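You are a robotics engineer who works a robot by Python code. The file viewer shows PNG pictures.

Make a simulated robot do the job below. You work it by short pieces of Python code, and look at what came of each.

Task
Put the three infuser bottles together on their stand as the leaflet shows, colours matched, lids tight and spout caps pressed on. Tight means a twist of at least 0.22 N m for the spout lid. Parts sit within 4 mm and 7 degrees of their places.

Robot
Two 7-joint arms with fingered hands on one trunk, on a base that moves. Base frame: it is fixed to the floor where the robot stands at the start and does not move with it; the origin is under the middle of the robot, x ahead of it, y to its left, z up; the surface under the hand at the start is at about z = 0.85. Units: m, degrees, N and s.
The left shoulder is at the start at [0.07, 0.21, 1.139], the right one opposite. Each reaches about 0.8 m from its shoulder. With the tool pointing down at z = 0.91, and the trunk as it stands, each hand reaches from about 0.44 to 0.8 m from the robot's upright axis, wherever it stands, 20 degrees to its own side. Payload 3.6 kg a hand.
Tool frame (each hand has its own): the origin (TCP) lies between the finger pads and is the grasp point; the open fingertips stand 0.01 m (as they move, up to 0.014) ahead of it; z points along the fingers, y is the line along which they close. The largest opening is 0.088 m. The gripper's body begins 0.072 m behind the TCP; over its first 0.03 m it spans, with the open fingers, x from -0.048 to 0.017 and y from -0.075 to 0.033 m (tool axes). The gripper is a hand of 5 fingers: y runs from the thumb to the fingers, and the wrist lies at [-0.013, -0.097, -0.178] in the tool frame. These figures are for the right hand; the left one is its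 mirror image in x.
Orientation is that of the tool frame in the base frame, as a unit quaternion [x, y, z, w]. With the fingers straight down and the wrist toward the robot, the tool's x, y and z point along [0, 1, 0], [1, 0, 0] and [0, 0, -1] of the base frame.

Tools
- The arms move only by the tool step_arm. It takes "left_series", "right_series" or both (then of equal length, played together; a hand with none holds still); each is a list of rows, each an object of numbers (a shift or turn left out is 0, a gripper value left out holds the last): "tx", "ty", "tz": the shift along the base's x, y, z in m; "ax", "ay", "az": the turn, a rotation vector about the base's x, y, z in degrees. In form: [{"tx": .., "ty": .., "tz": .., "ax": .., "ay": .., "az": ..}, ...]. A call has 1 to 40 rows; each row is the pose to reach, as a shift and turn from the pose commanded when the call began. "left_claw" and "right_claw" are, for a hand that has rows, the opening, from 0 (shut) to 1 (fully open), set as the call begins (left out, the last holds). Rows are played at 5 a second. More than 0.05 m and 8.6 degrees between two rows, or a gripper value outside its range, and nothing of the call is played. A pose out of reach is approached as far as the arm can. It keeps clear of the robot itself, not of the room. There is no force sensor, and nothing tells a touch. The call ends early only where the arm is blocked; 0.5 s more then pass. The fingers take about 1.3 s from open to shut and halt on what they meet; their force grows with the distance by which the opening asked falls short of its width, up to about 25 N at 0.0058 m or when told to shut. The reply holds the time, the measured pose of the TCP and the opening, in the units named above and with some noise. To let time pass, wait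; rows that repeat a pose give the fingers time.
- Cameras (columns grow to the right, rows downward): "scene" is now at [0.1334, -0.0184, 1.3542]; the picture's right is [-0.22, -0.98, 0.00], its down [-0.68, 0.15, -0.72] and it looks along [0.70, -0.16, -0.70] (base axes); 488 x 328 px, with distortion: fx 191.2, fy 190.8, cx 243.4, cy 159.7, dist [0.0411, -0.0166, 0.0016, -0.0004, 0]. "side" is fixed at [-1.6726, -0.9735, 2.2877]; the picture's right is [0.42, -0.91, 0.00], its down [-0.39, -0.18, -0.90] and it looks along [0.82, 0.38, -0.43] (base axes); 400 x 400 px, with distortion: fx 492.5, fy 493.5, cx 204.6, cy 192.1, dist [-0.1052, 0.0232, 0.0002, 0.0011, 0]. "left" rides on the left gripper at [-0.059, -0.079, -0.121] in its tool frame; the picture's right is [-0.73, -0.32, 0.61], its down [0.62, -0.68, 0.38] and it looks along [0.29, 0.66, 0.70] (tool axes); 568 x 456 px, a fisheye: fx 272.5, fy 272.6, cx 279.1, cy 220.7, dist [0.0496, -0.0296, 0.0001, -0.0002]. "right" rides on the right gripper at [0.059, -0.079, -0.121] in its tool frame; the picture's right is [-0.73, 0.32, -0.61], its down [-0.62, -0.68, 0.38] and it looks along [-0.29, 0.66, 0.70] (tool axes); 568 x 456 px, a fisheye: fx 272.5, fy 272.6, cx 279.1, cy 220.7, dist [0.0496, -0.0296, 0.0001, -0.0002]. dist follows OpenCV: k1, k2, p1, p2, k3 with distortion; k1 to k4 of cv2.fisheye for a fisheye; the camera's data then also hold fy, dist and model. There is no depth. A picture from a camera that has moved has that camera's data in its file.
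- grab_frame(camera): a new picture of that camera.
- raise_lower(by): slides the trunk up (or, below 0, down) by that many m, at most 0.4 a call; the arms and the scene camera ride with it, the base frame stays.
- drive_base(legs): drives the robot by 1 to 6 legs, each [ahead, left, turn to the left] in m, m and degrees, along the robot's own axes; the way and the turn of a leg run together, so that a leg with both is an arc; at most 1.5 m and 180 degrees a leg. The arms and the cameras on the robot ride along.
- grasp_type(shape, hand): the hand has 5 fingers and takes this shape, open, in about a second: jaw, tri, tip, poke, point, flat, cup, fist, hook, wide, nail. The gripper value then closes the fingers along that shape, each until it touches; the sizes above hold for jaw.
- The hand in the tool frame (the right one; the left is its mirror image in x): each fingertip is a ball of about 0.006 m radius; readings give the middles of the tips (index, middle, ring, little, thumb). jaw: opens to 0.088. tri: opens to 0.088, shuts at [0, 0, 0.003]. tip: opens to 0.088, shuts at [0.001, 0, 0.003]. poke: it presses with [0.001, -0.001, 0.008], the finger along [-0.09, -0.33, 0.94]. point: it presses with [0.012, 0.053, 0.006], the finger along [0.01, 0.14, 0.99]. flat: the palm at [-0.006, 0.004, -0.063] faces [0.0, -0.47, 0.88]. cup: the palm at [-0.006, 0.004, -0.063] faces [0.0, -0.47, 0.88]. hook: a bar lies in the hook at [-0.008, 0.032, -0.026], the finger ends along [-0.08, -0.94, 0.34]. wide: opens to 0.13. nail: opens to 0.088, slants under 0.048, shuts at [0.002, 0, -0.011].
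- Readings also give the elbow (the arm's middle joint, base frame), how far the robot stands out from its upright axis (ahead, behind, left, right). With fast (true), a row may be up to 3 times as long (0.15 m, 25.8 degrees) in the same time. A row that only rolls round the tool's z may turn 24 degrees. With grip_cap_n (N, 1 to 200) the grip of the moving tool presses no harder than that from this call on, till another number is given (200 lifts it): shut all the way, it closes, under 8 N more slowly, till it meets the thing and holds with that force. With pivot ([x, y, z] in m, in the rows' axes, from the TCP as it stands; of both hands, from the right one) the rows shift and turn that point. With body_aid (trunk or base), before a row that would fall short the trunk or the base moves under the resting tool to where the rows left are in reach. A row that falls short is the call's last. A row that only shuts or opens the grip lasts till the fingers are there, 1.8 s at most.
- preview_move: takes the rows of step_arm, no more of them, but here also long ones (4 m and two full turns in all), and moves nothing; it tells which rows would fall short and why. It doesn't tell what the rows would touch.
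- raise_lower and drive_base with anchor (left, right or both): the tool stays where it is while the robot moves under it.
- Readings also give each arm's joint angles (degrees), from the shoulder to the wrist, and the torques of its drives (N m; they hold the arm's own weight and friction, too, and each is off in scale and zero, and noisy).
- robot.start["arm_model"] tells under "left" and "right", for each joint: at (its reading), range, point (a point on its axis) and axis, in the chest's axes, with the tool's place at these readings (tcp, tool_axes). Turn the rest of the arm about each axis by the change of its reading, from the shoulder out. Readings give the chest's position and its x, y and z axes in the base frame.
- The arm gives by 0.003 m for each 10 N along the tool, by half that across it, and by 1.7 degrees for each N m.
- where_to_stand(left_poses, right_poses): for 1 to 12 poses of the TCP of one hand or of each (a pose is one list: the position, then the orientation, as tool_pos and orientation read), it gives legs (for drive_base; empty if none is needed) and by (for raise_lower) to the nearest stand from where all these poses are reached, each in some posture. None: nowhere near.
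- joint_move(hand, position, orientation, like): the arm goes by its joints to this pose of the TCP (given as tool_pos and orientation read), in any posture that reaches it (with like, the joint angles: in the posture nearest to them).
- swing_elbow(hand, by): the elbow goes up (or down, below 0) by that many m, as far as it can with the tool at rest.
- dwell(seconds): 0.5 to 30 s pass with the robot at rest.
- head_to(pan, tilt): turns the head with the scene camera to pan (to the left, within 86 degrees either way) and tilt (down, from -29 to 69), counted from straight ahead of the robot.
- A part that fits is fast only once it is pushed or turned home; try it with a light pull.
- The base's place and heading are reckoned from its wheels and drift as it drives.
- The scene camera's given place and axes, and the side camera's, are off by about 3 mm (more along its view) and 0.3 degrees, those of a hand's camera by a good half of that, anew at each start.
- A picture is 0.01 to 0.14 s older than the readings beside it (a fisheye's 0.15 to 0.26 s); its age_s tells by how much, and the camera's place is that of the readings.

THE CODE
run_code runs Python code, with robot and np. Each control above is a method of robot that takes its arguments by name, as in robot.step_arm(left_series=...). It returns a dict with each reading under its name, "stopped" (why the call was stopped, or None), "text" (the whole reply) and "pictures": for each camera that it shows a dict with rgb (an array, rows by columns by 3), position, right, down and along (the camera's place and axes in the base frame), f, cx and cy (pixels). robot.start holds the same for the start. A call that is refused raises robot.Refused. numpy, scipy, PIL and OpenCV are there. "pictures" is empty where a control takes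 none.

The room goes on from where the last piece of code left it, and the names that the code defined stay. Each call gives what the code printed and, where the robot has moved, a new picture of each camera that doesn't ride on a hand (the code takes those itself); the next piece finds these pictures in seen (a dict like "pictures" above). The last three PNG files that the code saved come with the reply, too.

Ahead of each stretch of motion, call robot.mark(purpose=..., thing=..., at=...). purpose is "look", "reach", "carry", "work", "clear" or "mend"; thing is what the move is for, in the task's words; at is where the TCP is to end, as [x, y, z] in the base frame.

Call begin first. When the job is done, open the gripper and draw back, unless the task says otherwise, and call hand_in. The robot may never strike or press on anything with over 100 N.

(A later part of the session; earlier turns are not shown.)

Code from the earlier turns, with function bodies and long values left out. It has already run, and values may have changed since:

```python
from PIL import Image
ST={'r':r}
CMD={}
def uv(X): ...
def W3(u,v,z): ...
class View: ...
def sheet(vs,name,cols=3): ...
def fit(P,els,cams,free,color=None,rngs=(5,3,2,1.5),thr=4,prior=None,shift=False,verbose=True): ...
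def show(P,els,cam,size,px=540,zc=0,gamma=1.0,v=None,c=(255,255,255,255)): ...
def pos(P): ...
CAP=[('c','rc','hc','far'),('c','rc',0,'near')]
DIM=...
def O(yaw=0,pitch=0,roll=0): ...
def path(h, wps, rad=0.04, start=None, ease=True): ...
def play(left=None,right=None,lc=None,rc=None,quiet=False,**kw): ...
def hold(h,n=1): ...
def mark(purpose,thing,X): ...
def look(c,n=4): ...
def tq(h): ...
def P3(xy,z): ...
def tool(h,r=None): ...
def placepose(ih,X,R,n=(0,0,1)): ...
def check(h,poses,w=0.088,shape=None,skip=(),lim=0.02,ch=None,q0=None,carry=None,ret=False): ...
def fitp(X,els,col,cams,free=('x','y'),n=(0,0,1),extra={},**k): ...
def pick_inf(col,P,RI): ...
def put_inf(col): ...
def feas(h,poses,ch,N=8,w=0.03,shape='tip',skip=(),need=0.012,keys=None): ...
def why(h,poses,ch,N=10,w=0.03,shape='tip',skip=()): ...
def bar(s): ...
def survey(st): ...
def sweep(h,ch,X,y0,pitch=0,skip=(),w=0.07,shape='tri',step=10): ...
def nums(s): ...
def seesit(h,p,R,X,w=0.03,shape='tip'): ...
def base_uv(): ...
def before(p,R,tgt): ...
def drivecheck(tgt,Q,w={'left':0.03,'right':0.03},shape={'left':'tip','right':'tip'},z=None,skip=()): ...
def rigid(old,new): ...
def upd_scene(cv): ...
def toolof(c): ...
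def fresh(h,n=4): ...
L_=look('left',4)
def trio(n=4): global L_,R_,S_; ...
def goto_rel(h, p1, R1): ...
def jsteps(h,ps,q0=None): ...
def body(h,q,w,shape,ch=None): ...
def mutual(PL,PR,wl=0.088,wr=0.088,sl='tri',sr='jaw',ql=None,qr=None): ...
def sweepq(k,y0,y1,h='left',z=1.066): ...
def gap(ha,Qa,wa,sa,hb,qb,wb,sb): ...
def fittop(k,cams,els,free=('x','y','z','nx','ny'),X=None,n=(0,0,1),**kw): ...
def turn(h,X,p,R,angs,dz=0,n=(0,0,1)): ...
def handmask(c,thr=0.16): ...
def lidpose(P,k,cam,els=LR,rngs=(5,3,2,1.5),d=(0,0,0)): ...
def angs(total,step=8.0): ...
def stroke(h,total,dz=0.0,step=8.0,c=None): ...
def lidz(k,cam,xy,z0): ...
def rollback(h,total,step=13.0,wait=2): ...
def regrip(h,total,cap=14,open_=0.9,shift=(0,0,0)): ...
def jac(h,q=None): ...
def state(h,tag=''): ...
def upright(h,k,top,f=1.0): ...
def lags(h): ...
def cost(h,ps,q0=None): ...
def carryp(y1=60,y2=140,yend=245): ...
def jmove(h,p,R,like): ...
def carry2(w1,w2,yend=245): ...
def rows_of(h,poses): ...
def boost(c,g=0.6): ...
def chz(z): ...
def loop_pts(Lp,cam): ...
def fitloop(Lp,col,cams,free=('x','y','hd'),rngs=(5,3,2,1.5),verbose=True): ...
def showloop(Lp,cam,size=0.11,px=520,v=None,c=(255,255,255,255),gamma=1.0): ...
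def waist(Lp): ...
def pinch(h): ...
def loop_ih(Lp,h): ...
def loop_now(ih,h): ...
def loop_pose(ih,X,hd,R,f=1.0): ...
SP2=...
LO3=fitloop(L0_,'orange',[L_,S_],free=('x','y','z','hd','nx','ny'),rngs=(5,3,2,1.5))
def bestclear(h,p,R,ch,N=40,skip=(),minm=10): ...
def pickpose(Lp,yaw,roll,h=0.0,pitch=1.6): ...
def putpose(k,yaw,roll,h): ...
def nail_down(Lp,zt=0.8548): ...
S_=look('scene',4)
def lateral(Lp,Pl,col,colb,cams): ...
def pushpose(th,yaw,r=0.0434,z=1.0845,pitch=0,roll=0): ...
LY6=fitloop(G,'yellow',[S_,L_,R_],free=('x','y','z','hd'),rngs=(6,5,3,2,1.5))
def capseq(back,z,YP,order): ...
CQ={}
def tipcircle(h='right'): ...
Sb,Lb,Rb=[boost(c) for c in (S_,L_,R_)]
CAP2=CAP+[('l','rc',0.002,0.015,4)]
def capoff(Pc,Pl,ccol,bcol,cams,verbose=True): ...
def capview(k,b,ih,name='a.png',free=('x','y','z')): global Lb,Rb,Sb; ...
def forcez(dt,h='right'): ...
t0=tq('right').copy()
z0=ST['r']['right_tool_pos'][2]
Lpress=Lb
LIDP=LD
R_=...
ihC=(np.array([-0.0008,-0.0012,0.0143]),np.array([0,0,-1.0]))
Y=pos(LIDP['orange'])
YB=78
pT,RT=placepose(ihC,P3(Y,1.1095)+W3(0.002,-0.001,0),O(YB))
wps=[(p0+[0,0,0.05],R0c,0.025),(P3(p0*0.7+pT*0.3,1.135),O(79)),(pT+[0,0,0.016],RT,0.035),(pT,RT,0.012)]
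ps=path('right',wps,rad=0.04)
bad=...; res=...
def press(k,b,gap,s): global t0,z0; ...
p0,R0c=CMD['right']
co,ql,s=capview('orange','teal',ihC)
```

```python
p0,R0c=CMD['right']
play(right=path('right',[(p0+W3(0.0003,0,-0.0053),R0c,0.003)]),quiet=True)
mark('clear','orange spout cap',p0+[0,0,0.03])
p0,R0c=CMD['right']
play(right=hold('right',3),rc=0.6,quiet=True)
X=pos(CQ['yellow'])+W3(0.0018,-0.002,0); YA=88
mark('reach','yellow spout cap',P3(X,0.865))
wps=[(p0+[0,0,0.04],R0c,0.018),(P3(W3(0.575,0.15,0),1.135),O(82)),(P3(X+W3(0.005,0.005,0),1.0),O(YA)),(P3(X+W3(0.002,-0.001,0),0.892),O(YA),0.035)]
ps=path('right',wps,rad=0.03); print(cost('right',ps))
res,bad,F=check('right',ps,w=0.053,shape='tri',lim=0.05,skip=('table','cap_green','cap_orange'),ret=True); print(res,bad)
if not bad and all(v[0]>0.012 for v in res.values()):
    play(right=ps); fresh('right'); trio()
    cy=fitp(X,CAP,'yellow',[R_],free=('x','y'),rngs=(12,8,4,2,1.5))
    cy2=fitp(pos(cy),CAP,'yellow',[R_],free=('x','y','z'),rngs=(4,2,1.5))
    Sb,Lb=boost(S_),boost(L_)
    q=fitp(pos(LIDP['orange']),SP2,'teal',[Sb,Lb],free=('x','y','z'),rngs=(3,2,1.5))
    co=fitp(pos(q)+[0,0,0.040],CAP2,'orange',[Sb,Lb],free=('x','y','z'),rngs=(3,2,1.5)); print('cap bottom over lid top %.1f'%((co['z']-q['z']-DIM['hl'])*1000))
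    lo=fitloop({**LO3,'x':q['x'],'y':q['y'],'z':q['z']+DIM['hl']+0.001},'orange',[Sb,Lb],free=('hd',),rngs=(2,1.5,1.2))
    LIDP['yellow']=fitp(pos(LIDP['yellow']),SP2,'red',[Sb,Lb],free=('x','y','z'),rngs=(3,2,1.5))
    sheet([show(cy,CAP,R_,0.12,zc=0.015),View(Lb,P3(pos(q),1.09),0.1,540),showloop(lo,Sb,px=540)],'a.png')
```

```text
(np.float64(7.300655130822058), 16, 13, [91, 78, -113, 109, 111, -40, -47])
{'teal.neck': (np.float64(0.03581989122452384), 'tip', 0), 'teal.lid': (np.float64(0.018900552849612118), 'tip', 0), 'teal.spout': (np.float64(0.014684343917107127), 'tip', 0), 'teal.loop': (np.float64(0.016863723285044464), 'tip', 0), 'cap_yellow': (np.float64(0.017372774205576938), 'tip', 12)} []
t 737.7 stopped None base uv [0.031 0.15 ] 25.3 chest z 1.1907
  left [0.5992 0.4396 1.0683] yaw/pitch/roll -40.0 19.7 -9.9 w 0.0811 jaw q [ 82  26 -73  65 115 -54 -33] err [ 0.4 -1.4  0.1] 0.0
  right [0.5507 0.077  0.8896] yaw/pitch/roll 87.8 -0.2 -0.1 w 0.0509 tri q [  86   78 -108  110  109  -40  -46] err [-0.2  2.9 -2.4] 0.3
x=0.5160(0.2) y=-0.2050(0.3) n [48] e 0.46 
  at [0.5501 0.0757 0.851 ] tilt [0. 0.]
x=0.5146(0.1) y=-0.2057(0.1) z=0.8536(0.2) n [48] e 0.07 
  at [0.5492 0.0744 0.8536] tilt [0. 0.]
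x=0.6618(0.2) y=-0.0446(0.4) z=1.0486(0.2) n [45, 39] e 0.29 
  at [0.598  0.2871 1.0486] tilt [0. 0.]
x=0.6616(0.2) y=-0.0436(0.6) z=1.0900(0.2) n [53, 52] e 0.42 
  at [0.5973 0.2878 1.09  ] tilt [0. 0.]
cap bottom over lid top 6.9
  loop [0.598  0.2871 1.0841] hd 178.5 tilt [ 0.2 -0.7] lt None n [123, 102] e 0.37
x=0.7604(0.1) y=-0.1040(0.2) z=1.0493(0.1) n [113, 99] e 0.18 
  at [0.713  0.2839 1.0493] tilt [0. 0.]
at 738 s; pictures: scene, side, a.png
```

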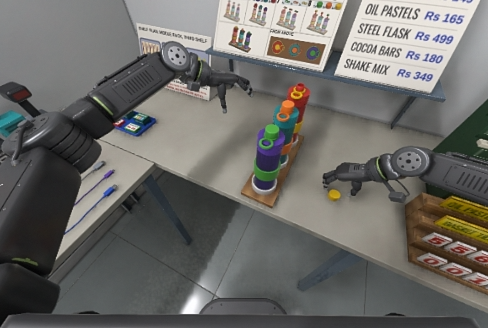

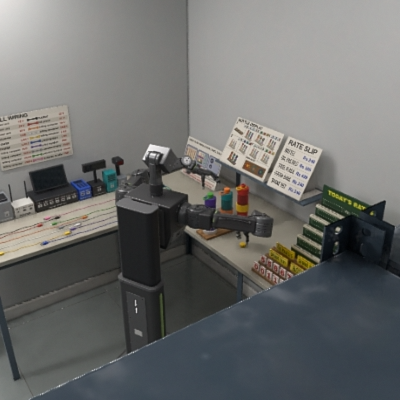

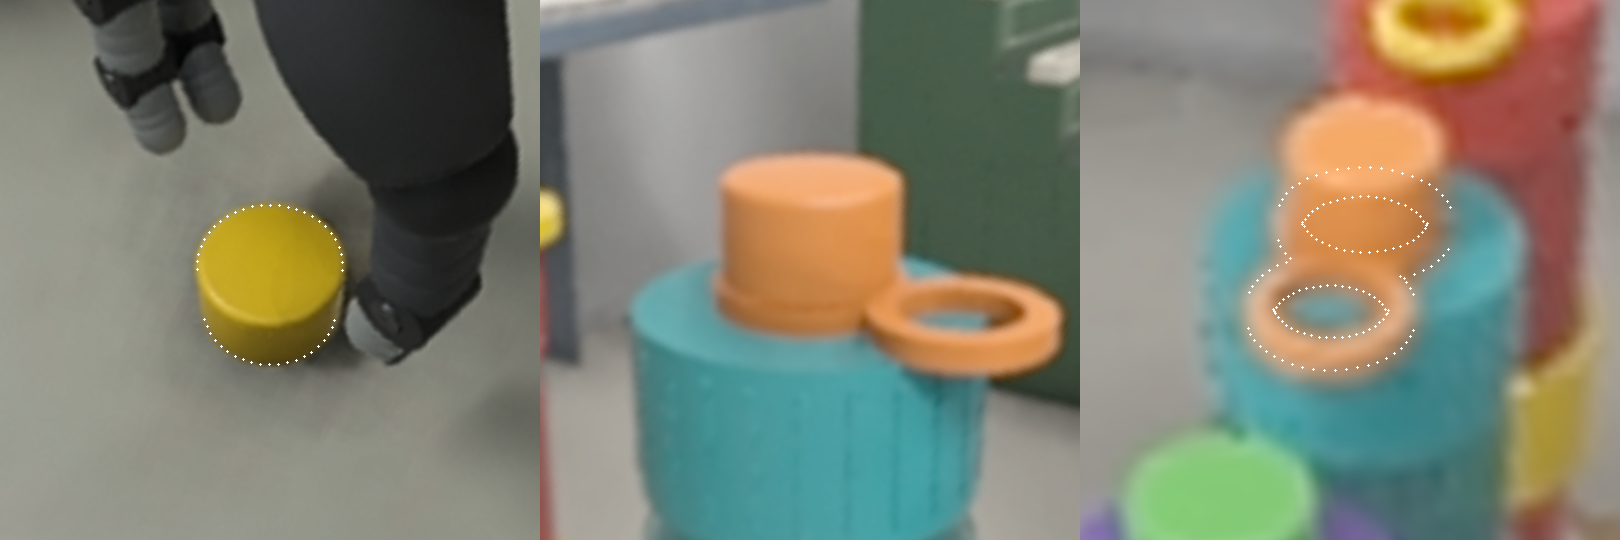

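```python
e0=tool('right')[0]-CMD['right'][0]; print(uv(e0))
X=(pos(cy2)*2+pos(cy))/3; T=P3(X,0.8658)-np.r_[e0[:2]*0.7,0]
play(right=path('right',[(P3(T,0.88),O(YA),0.012),(T,O(YA),0.010)],rad=0.005),quiet=True); fresh('right')
R_=look('right',3); cy=fitp(pos(cy2),CAP,'yellow',[R_],free=('x','y','z'),rngs=(6,4,2,1.5))
p,R=tool('right'); e=R.inv().apply(pos(cy)-p); print('cap in tool',e.round(4))
if abs(e[0]-0.0005)<0.003 and abs(e[1])<0.004:
    play(right=hold('right',3),rc=0,grip_cap_n=20); fresh('right'); print(ST['r']['right_fingertips'],tipcircle())
    R_=look('right',4); cy=fitp(pos(cy),CAP,'yellow',[R_],free=('x','y'),rngs=(6,4,2,1.5))
    p,R=tool('right'); eY=R.inv().apply(pos(cy)-p); print('cap in tool',eY.round(4))
sheet([show(cy,CAP,R_,0.10,zc=0.012)],'a.png')
```

```text
[-0.0002  0.0029 -0.    ]
x=0.5145(0.1) y=-0.2064(0.1) z=0.8518(0.1) n [48] e 0.13 
  at [0.5494 0.0737 0.8518] tilt [0. 0.]
cap in tool [ 0.0005 -0.0002  0.0151]
t 741.1 stopped None base uv [0.031 0.15 ] 25.3 chest z 1.1907
  left [0.5991 0.4395 1.0684] yaw/pitch/roll -40.0 19.7 -9.9 w 0.0811 jaw q [ 82  26 -73  65 115 -54 -33] err [ 0.3 -1.4  0.2] 0.0
  right [0.5488 0.0724 0.8654] yaw/pitch/roll 87.8 -0.1 -0.0 w 0.0238 tri q [  83   77 -109  108  109  -36  -49] err [-0.8 -0.4 -0.4] 0.2
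[[0.0072, 0.0172, 0.0034], [-0.0083, 0.0179, 0.003], [-0.0209, -0.0049, -0.0509], [-0.0301, -0.0058, -0.0567], [-0.001, -0.0196, 0.0019]] (array([-0.0014, -0.0002]), np.float64(0.019395209801925762))
x=0.5157(0.1) y=-0.2090(0.1) n [31] e 0.23 
  at [0.5517 0.072  0.8518] tilt [0. 0.]
cap in tool [-0.0019 -0.0018  0.0152]
at 741 s; pictures: scene, side, a.png
```

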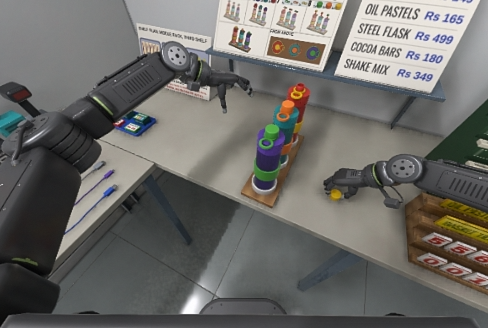

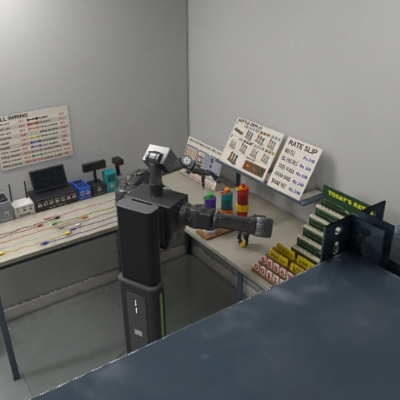

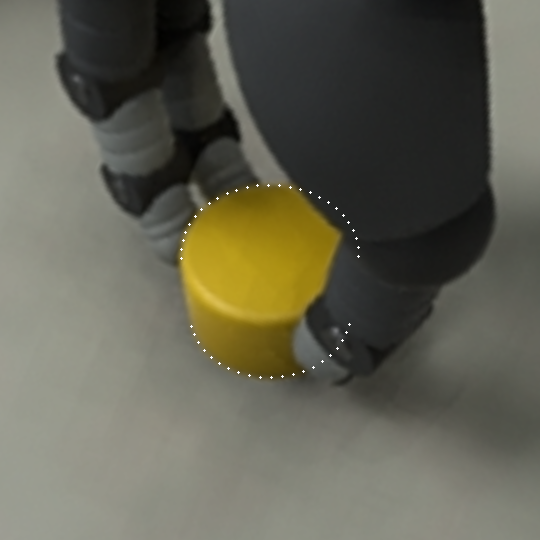

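```python
ihC=(np.array([-0.0012,-0.0012,0.0148]),np.array([0,0,-1.0]))
Y=pos(LIDP['yellow']); YB=58
pT,RT=placepose(ihC,P3(Y,1.1095)+W3(0.0015,-0.0005,0),O(YB))
p0,R0c=CMD['right']
wps=[(p0+[0,0,0.05],R0c,0.025),(P3(W3(0.655,0.16,0),1.135),O(66)),(pT+[0,0,0.016],RT,0.035),(pT,RT,0.012)]
ps=path('right',wps,rad=0.04); print(cost('right',ps))
res,bad,F=check('right',ps,w=0.03,shape='tri',lim=0.05,skip=('table','cap_orange','cap_yellow','cap_green'),carry=(np.array([[0,0,0.006]]),np.array([0.017])),ret=True); print(res,bad)
mutual([tuple(CMD['left'])],ps,wl=0.081,wr=0.03,sl='jaw',sr='tri')
if not bad and all(v[0]>0.02 or (v[2]>=len(ps)-2 and k.startswith('red')) for k,v in res.items()):
    mark('carry','yellow spout cap',pT-[0,0,0.022])
    play(right=ps)
    cy,ql,s=capview('yellow','red',ihC)
```

```text
(np.float64(7.370056071743761), 18, 15, [106, 32, -98, 62, 104, -60, -4])
{'red.lid': (np.float64(0.019299999999999776), 'load', 14), 'red.spout': (np.float64(-0.0007000000000002421), 'load', 14), 'red.neck': (np.float64(0.035799999999999735), 'load', 14)} []
  arms apart 125 mm ('finger', 'finger', 14)
t 744.7 stopped None base uv [0.031 0.15 ] 25.3 chest z 1.1901
  left [0.5982 0.4406 1.0685] yaw/pitch/roll -40.2 19.8 -10.0 w 0.0811 jaw q [ 82  26 -73  65 115 -53 -33] err [-0.6 -0.3  0.3] 0.2
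  right [0.7117 0.2872 1.1251] yaw/pitch/roll 58.3 -0.1 -0.1 w 0.0228 tri q [106  33 -96  63 102 -61  -3] err [-2.5  2.1  0.8] 0.3
pred [0.7138 0.2863 1.1106]
x=0.7619(0.2) y=-0.1038(0.1) z=1.1101(0.2) n [49, 47, 33] e 0.36 
  at [0.7143 0.2848 1.1101] tilt [0. 0.]
x=0.7610(0.3) y=-0.1041(0.4) z=1.0480(0.2) n [85, 94] e 0.35 
  at [0.7136 0.2841 1.048 ] tilt [0. 0.]
  cap bottom over lid top 27.6 mm
   scene axis [ 0.14 -0.99] offset -1.3 mm n [50] [85]
   left axis [-0.65 -0.76] offset -0.9 mm n [46] [94]
   right axis [ 0.35 -0.94] offset -1.7 mm n [33] [50]
  cap minus spout [-0.4  1.5]
at 745 s; pictures: scene, side, a.png
```

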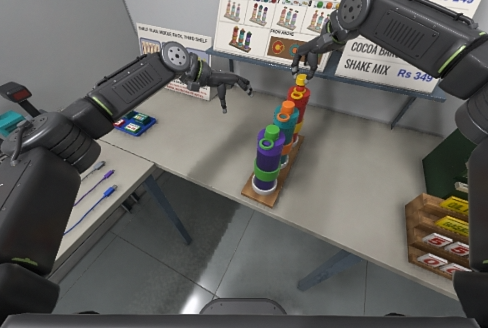

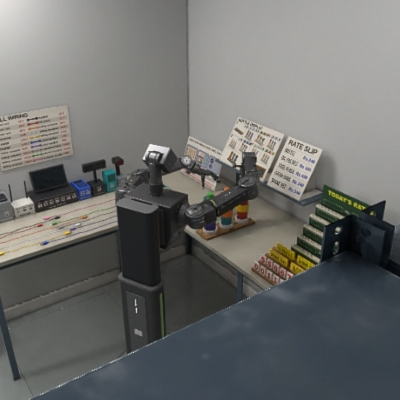

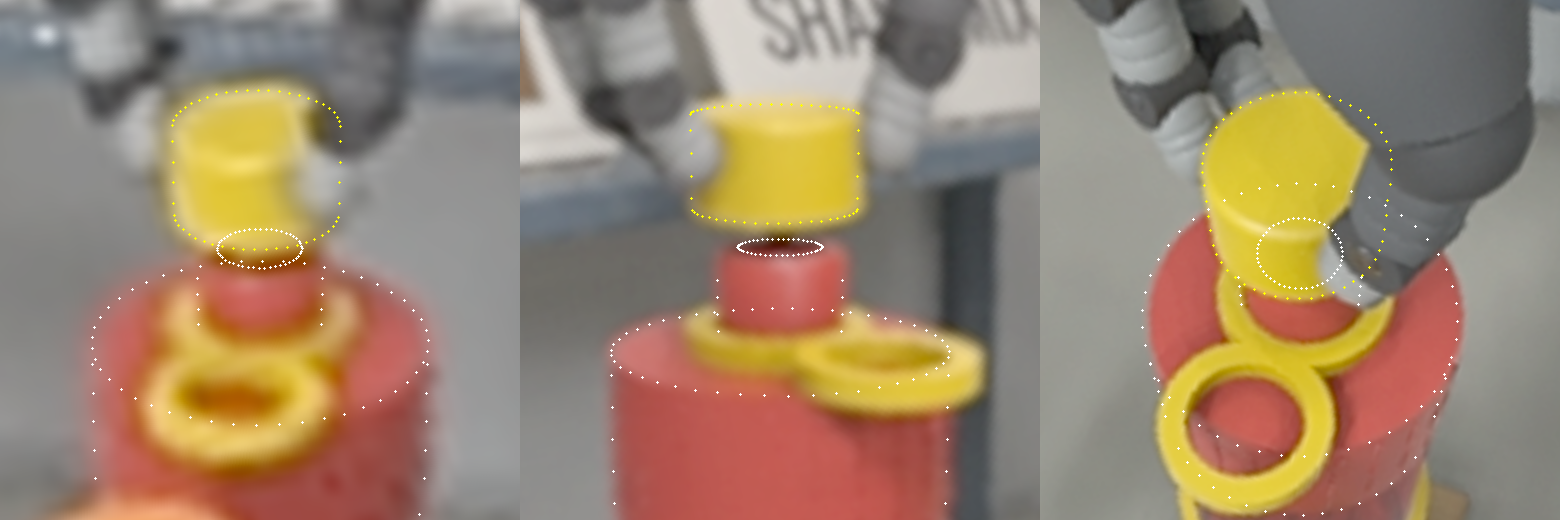

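```python
cy,ql,s=press('yellow','red',0.0275,np.array([-0.0006,0.0011]))
```

```text
t 747.0 stopped None base uv [0.031 0.15 ] 25.3 chest z 1.1905
  left [0.5978 0.4403 1.0686] yaw/pitch/roll -40.2 19.8 -10.0 w 0.0811 jaw q [ 82  26 -73  65 115 -53 -33] err [-1.  -0.6  0.4] 0.2
  right [0.7126 0.2863 1.1027] yaw/pitch/roll 58.1 0.4 -0.0 w 0.022 tri q [103  34 -96  65 101 -58  -2] err [-2.   2.1 10.1] 0.4
force [ 0.7 -0.9 14.9] [[0.0071, 0.0158, 0.0029], [-0.0082, 0.018, 0.0024], [-0.0226, -0.0034, -0.0548], [-0.0307, -0.0048, -0.059], [-0.0003, -0.0192, 0.0027]]
pred [0.7139 0.2846 1.0865]
x=0.7600(0.2) y=-0.1028(0.3) z=1.0900(0.2) n [45, 45, 22] e 0.36 
  at [0.7121 0.2848 1.09  ] tilt [0. 0.]
x=0.7612(0.2) y=-0.1044(0.3) z=1.0481(0.2) n [51, 47] e 0.24 
  at [0.7139 0.284  1.0481] tilt [0. 0.]
  cap bottom over lid top 7.4 mm
   scene axis [ 0.14 -0.99] offset -2.0 mm n [47] [53]
   left axis [-0.65 -0.76] offset -0.9 mm n [45] [47]
   right axis [ 0.36 -0.93] offset -1.8 mm n [24] [42]
  cap minus spout [-0.7  1.8]
at 747 s; pictures: scene, side, a.png
```

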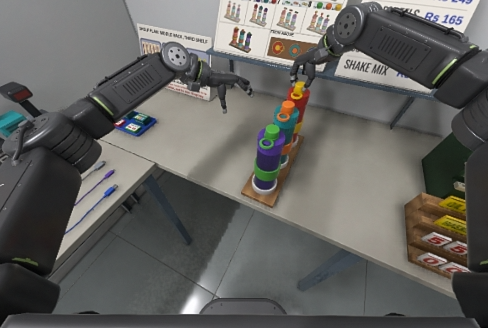

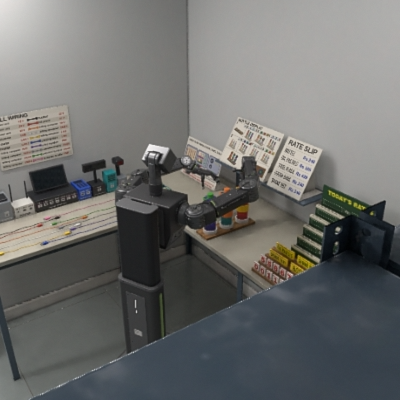

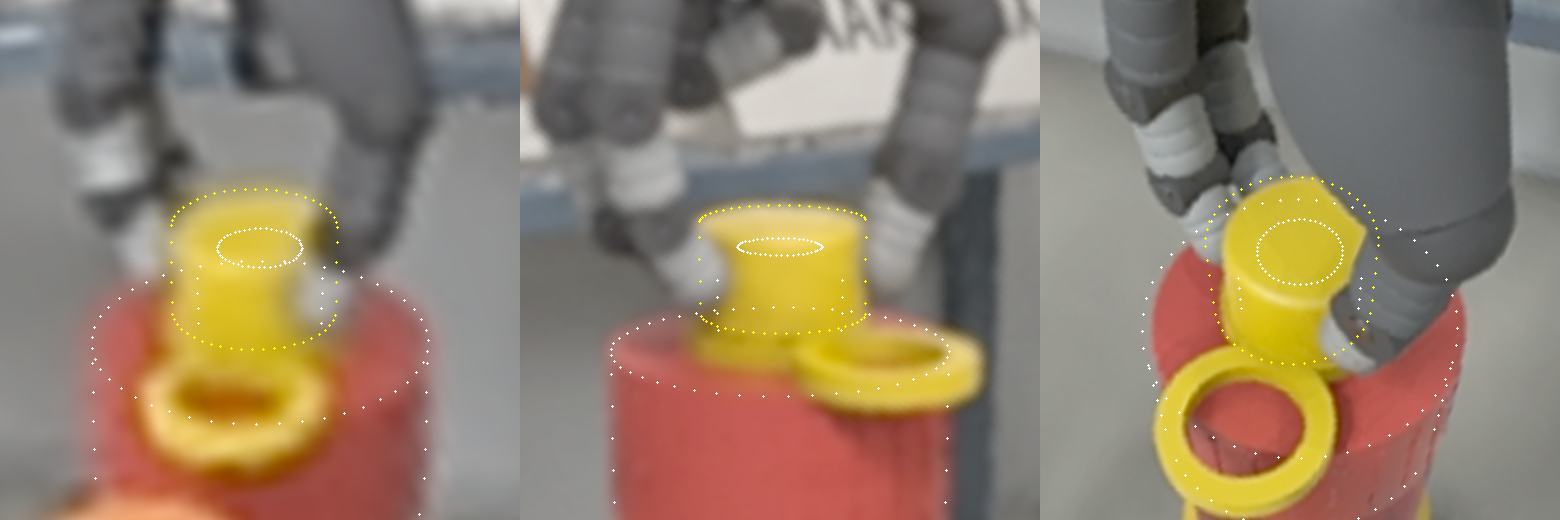

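```python
p0,R0c=CMD['right']
play(right=path('right',[(p0+W3(-0.0005,0.0,0.0145),R0c,0.005)]))
print('force',forcez(tq('right')-t0))
cy,ql,s=capview('yellow','red',ihC); print('lid rose %.1f mm'%((ql['z']-1.0485)*1000))
```

```text
t 748.4 stopped None base uv [0.031 0.15 ] 25.3 chest z 1.1918
  left [0.5984 0.4401 1.0677] yaw/pitch/roll -40.2 19.8 -10.0 w 0.0811 jaw q [ 82  26 -73  65 115 -53 -33] err [-0.5 -0.8 -0.5] 0.2
  right [0.7128 0.2853 1.1078] yaw/pitch/roll 58.3 -0.1 0.1 w 0.0209 tri q [104  34 -98  65 102 -58  -2] err [-1.3  1.1  0.7] 0.3
force [-0.6 -1.4 -2.3]
pred [0.7128 0.2853 1.0928]
x=0.7615(0.2) y=-0.1024(0.3) z=1.0916(0.2) n [47, 47, 27] e 0.41 
  at [0.7131 0.2859 1.0916] tilt [0. 0.]
x=0.7618(0.2) y=-0.1038(0.3) z=1.0499(0.2) n [52, 43] e 0.22 
  at [0.7142 0.2848 1.0499] tilt [0. 0.]
  cap bottom over lid top 7.2 mm
   scene axis [ 0.14 -0.99] offset -6.2 mm n [44] [49]
   left axis [-0.65 -0.76] offset -0.9 mm n [46] [43]
   right axis [ 0.36 -0.93] offset -2.5 mm n [27] [43]
  cap minus spout [-2.2  3.8]
lid rose 1.4 mm
at 748 s; pictures: scene, side, a.png
```

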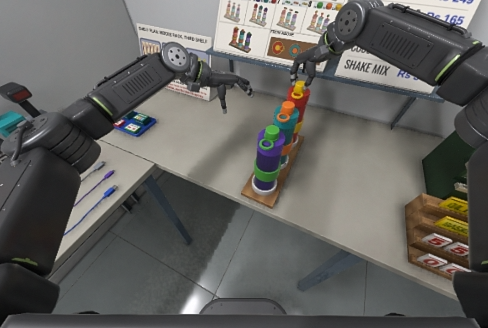

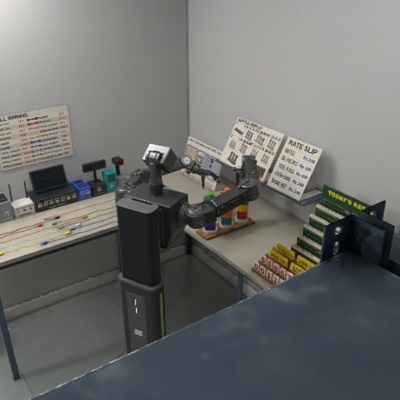

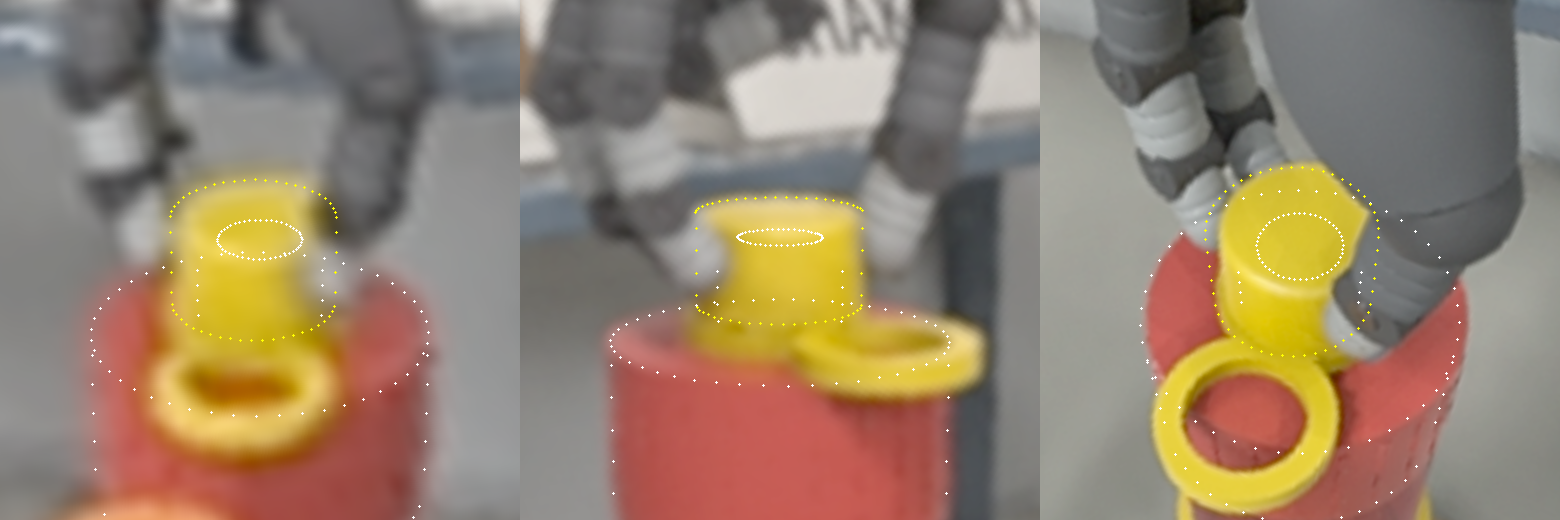

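```python
def rel(Lc):
    out=[]
    for k,b in (('yellow','red'),('orange','teal'),('green','purple')):
        q=fit(LIDP[k],[e for e in SP2 if e[1]=='rl'],[Lc],['z'],b,rngs=(4,3,2,1.5),verbose=False); out.append(round(q['z']*1000,1))
    return out
print('now      ',rel(Lb)); print('at rest  ',rel(Lpress), '(green pressed then)'); 
ly=fitloop({**LY6,'x':ql['x'],'y':ql['y'],'z':ql['z']+DIM['hl']+0.001},'yellow',[Sb,Lb],free=('hd',),rngs=(2,1.5,1.2))
ly2=fitloop(ly,'yellow',[Rb],free=('hd','z'),rngs=(4,2,1.5,1.2))
sheet([showloop(ly,c) for c in (Sb,Lb,Rb)],'a.png')
```

```text
now       [1049.8, 1048.3, 1048.2]
at rest   [1048.9, 1048.5, 1047.8] (green pressed then)
  loop [0.7142 0.2848 1.0854] hd -180.8 tilt [0. 0.] lt None n [130, 118] e 0.63
  loop [0.7142 0.2848 1.0898] hd -177.6 tilt [0. 0.] lt None n [66] e 0.44
at 748 s; pictures: a.png
```

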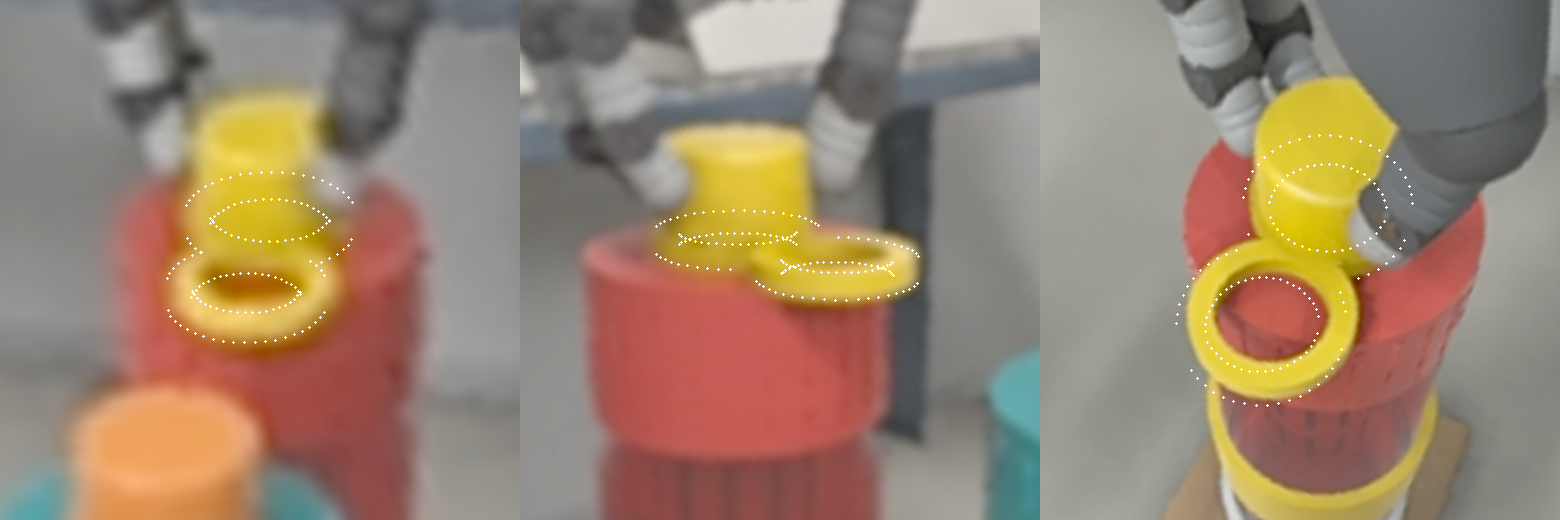

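```python
p0,R0c=CMD['right']
play(right=[(p0+[0,0,0.0027],R0c)])
cy,ql,s=capview('yellow','red',ihC); print(rel(Lb)); print(ST['r']['right_fingertips'])
```

```text
t 749.0 stopped None base uv [0.031 0.15 ] 25.3 chest z 1.1919
  left [0.5985 0.44   1.0675] yaw/pitch/roll -40.2 19.8 -10.0 w 0.0811 jaw q [ 82  26 -73  65 115 -53 -33] err [-0.3 -1.  -0.7] 0.2
  right [0.7126 0.2855 1.1086] yaw/pitch/roll 58.3 -0.1 0.1 w 0.0212 tri q [104  34 -98  65 102 -58  -2] err [-1.5  1.3 -1.2] 0.3
pred [0.7128 0.2844 1.0943]
x=0.7598(0.2) y=-0.1039(0.2) z=1.0946(0.2) n [45, 42, 27] e 0.38 
  at [0.7125 0.2837 1.0946] tilt [0. 0.]
x=0.7621(0.3) y=-0.1043(0.4) z=1.0529(0.2) n [54, 47] e 0.25 
  at [0.7147 0.2846 1.0529] tilt [0. 0.]
  cap bottom over lid top 7.3 mm
   scene axis [ 0.14 -0.99] offset -2.0 mm n [51] [53]
   left axis [-0.65 -0.76] offset -0.9 mm n [43] [46]
   right axis [ 0.37 -0.93] offset -1.6 mm n [30] [42]
  cap minus spout [-0.6  1.7]
[1052.9, 1047.8, 1047.7]
[[0.0081, 0.0154, 0.0024], [-0.0074, 0.018, 0.0029], [-0.0226, -0.0034, -0.0548], [-0.0307, -0.0048, -0.059], [-0.0014, -0.0204, 0.0027]]
at 749 s; pictures: scene, side, a.png
```

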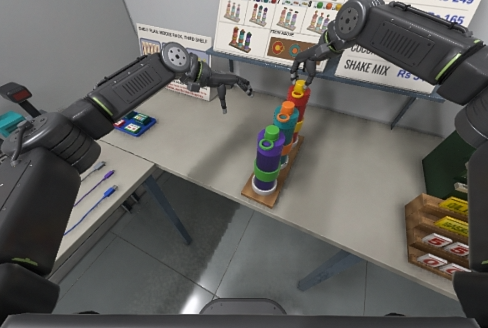

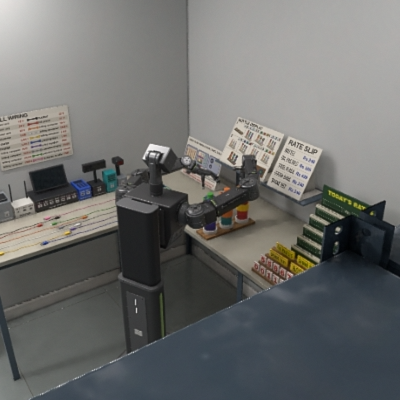

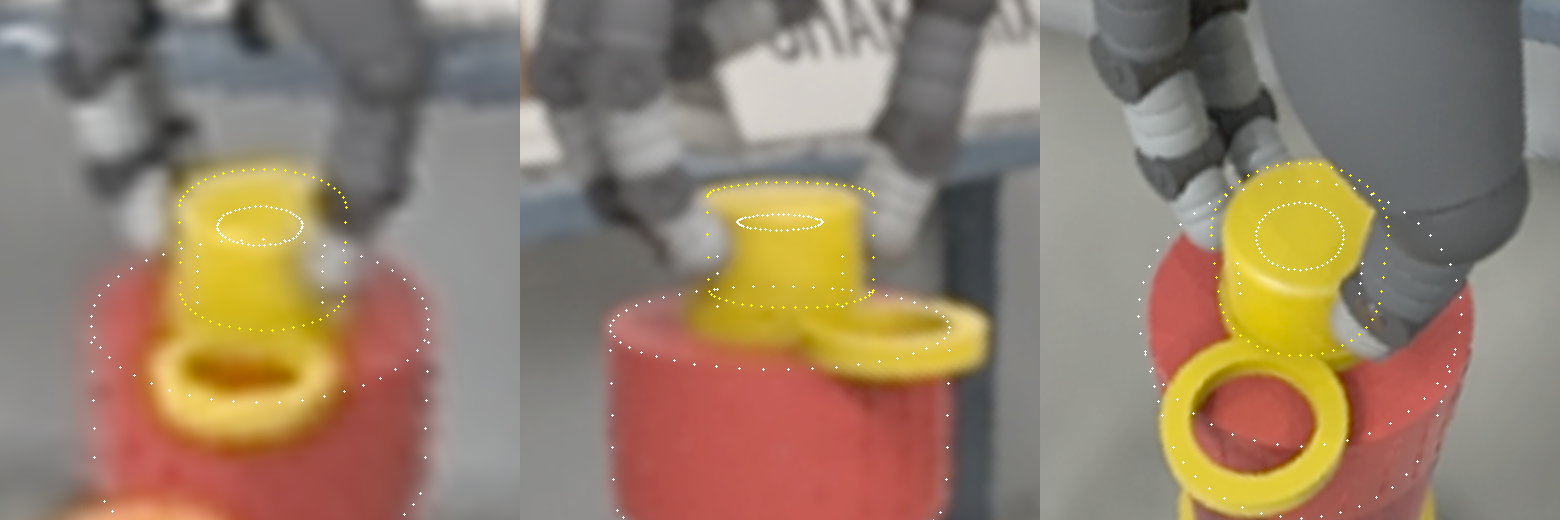

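```python
p0,R0c=CMD['right']
play(right=path('right',[(p0+W3(0.0003,-0.0003,-0.0062),R0c,0.003)]),quiet=True)
endR=W3(0.60,0.10,1.13)
mark('clear','yellow spout cap',endR)
p0,R0c=CMD['right']
play(right=hold('right',3),rc=0.62,quiet=True)
wps=[(p0+[0,0,0.04],R0c,0.018),(endR,O(62))]
ps=path('right',wps,rad=0.03); print(cost('right',ps))
res,bad,F=check('right',ps,w=0.055,shape='tri',lim=0.06,skip=('table',),ret=True); print(res,bad)
if not bad and all(v[0]>0.012 for v in res.values()):
    play(right=ps); fresh('right'); trio(5)
    Sb,Lb,Rb=[boost(c) for c in (S_,L_,R_)]
    Image.fromarray(np.clip(R_['rgb'],0,255).astype(np.uint8)).save('r.png'); Image.fromarray(np.clip(L_['rgb'],0,255).astype(np.uint8)).save('l.png')
    vs=[View(c,P3(pos(LIDP[k]),1.085),0.12,440) for c in (Sb,Lb,Rb) for k in ('yellow','orange','green')]; sheet(vs,'a.png')
```

```text
(np.float64(10.335626398302182), 15, 9, [114, 74, -97, 108, 102, -66, -2])
{'red.neck': (np.float64(0.03734857514359431), 'tip', 0), 'red.lid': (np.float64(0.020528742865937075), 'tip', 0), 'red.spout': (np.float64(0.016161661570298184), 'tip', 0)} []
t 755.2 stopped None base uv [0.031 0.15 ] 25.3 chest z 1.1907
  left [0.6002 0.4397 1.0687] yaw/pitch/roll -40.0 19.7 -9.9 w 0.0811 jaw q [ 82  26 -73  65 115 -54 -33] err [ 1.4 -1.2  0.5] 0.0
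  right [0.5979 0.0997 1.13  ] yaw/pitch/roll 61.8 0.1 -0.1 w 0.0547 tri q [113  74 -95 109 102 -67  -1] err [-2.1 -0.3  0. ] 0.3
at 755 s; pictures: scene, side, r.png, l.png, a.png
```

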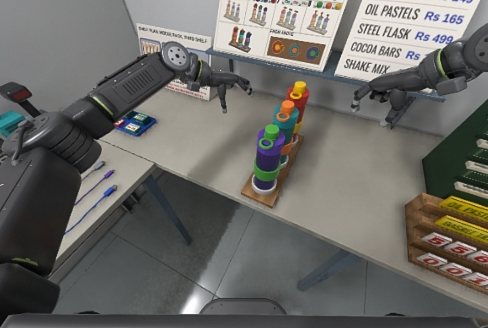

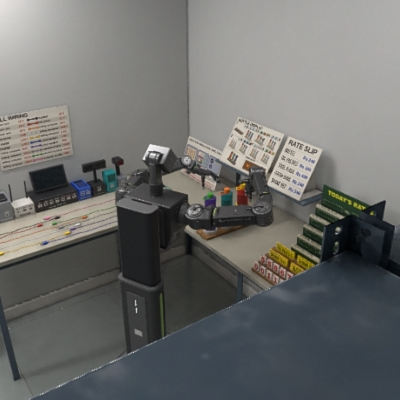

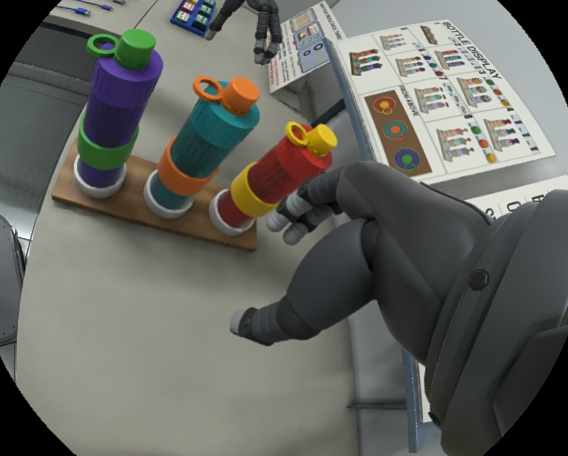

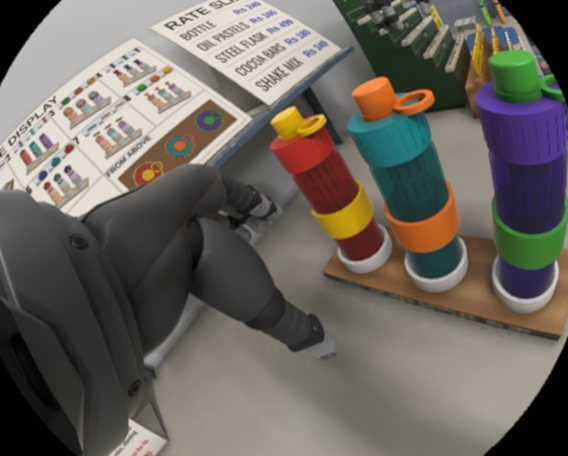

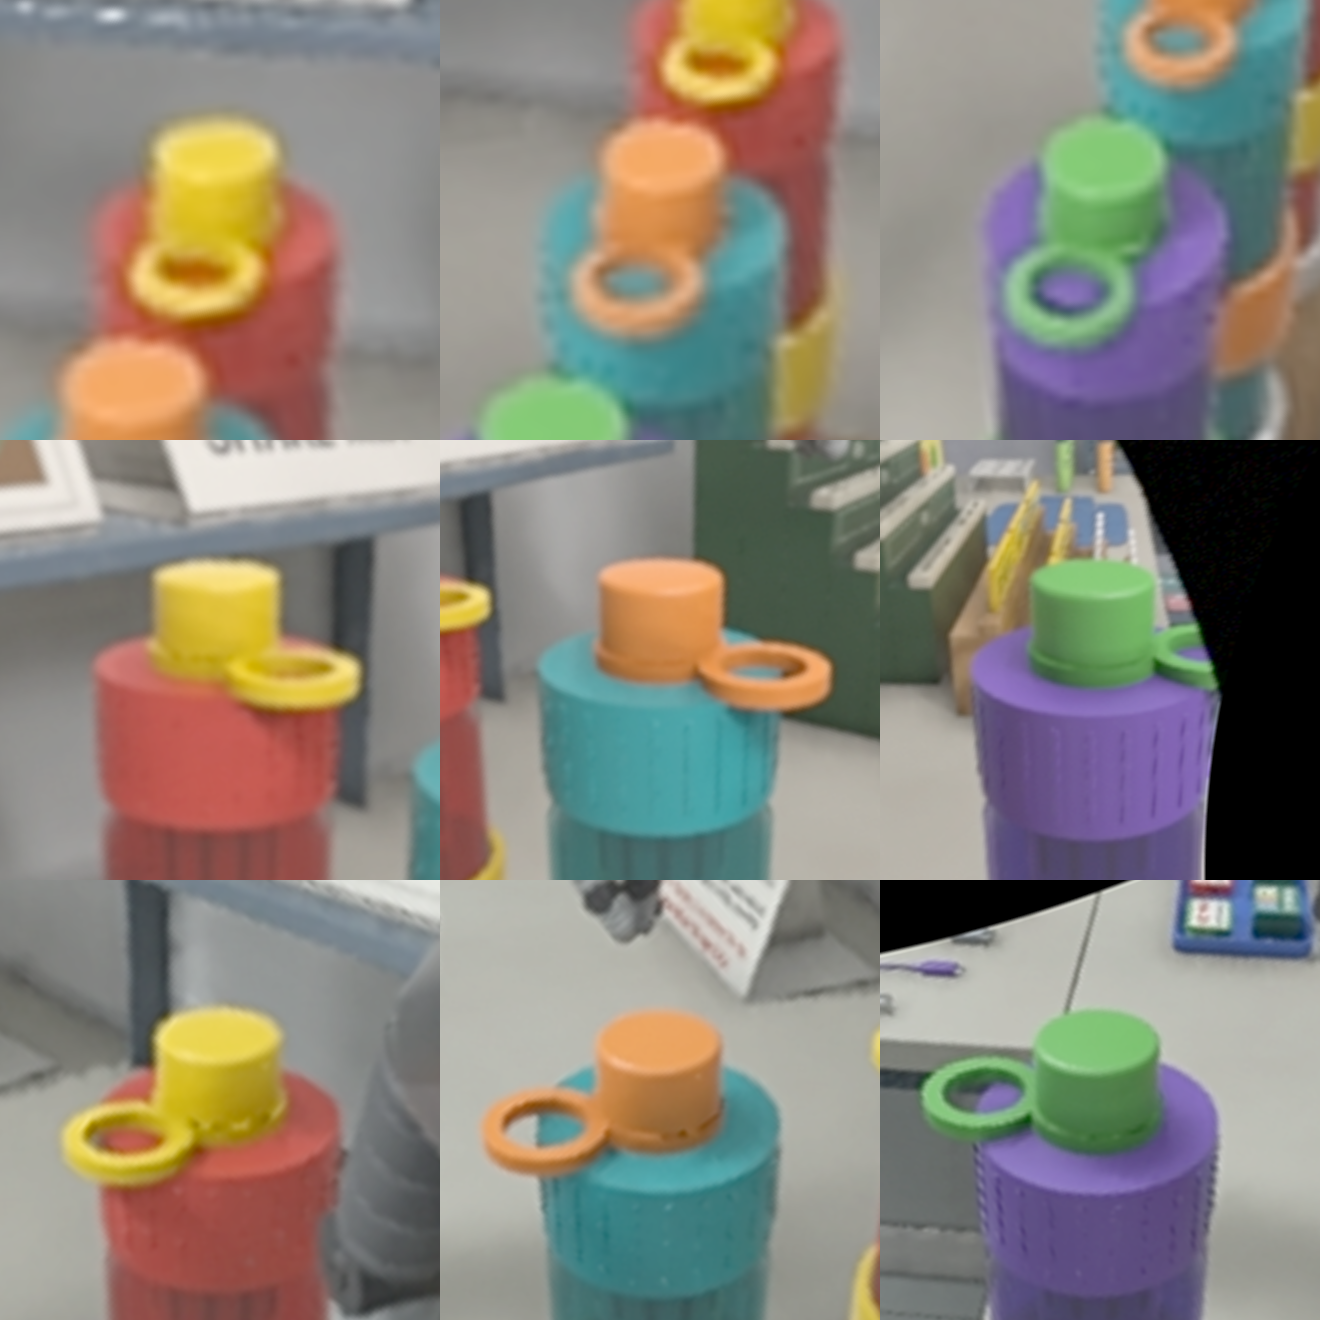

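```python
LID2=[e for e in SP2 if e[1]=='rl']; FIN={}; vs=[]
for k,b in (('yellow','red'),('orange','teal'),('green','purple')):
    print('==',b)
    q=fitp(pos(LIDP[k]),LID2,b,[Sb,Lb,Rb],free=('x','y','z'),rngs=(3,2,1.5))
    c_=fitp(pos(q)+[0,0,0.040],CAP2,k,[Sb,Lb,Rb],free=('x','y','z'),rngs=(3,2,1.5))
    print('  cap-lid',(uv(pos(c_)-pos(q))*1000).round(1),'gap %.1f'%((c_['z']-q['z']-DIM['hl'])*1000))
    l0={'x':q['x'],'y':q['y'],'z':q['z']+DIM['hl']+0.0005,'nx':0,'ny':0,'hd':178}
    l1=fitloop(l0,k,[Sb,Lb,Rb],free=('hd',),rngs=(2,1.5,1.2))
    l2=fitloop(l1,k,[Sb,Lb,Rb],free=('x','y','z','hd'),rngs=(1.5,1.2))
    FIN[k]=(q,c_,l2); vs+=[showloop(l2,c,size=0.12,px=400) for c in (Sb,Lb,Rb)]
a=uv(pos(FIN['green'][0])-pos(FIN['yellow'][0])); print('row heading',np.degrees(np.arctan2(a[1],a[0])))
sheet(vs,'a.png')
v=View(R_,W3(0.90,0.32,1.25),0.42,900); v2=View(Sb,W3(0.90,0.32,1.25),0.42,900); sheet([v,v2],'b.png')
sheet([View(c,W3(0.60,0.288,0.97),0.42,800) for c in (R_,L_)],'c.png')
```

```text
== red
x=0.7609(0.4) y=-0.1032(0.5) z=1.0496(0.3) n [48, 48, 22] e 0.40 
  at [0.7131 0.2848 1.0496] tilt [0. 0.]
x=0.7596(0.5) y=-0.1036(0.3) z=1.0878(0.3) n [52, 40, 54] e 0.44 
  at [0.7121 0.2839 1.0878] tilt [0. 0.]
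  cap-lid [-0.9 -0.9 38.1] gap 3.6
  loop [0.7131 0.2848 1.0846] hd 176.9 tilt [0. 0.] lt None n [128, 118, 88] e 0.42
  loop [0.7139 0.2858 1.0842] hd 178.1 tilt [0. 0.] lt None n [123, 119, 90] e 0.37
== teal
x=0.6622(0.2) y=-0.0454(0.3) z=1.0488(0.2) n [42, 39, 21] e 0.35 
  at [0.5987 0.2866 1.0488] tilt [0. 0.]
x=0.6608(0.2) y=-0.0448(0.2) z=1.0867(0.2) n [49, 23, 54] e 0.37 
  at [0.5971 0.2864 1.0867] tilt [0. 0.]
  cap-lid [-1.6 -0.2 37.9] gap 3.4
  loop [0.5987 0.2866 1.0838] hd 176.1 tilt [0. 0.] lt None n [122, 80, 63] e 0.47
  loop [0.5978 0.2868 1.0847] hd 175.5 tilt [0. 0.] lt None n [123, 91, 60] e 0.35
== purple
x=0.5638(0.2) y=0.0142(0.2) z=1.0489(0.2) n [49, 32, 19] e 0.30 
  at [0.4838 0.29   1.0489] tilt [0. 0.]
x=0.5612(0.1) y=0.0120(0.2) z=1.0889(0.1) n [44, 35, 48] e 0.34 
  at [0.4825 0.2868 1.0889] tilt [0. 0.]
  cap-lid [-1.3 -3.2 40. ] gap 5.5
  loop [0.4838 0.29   1.0838] hd 182.3 tilt [0. 0.] lt None n [51, 46, 67] e 0.54
  loop [0.483  0.2877 1.0839] hd 178.1 tilt [0. 0.] lt None n [52, 48, 66] e 0.34
row heading 178.70168567937574
at 755 s; pictures: a.png, b.png, c.png
```

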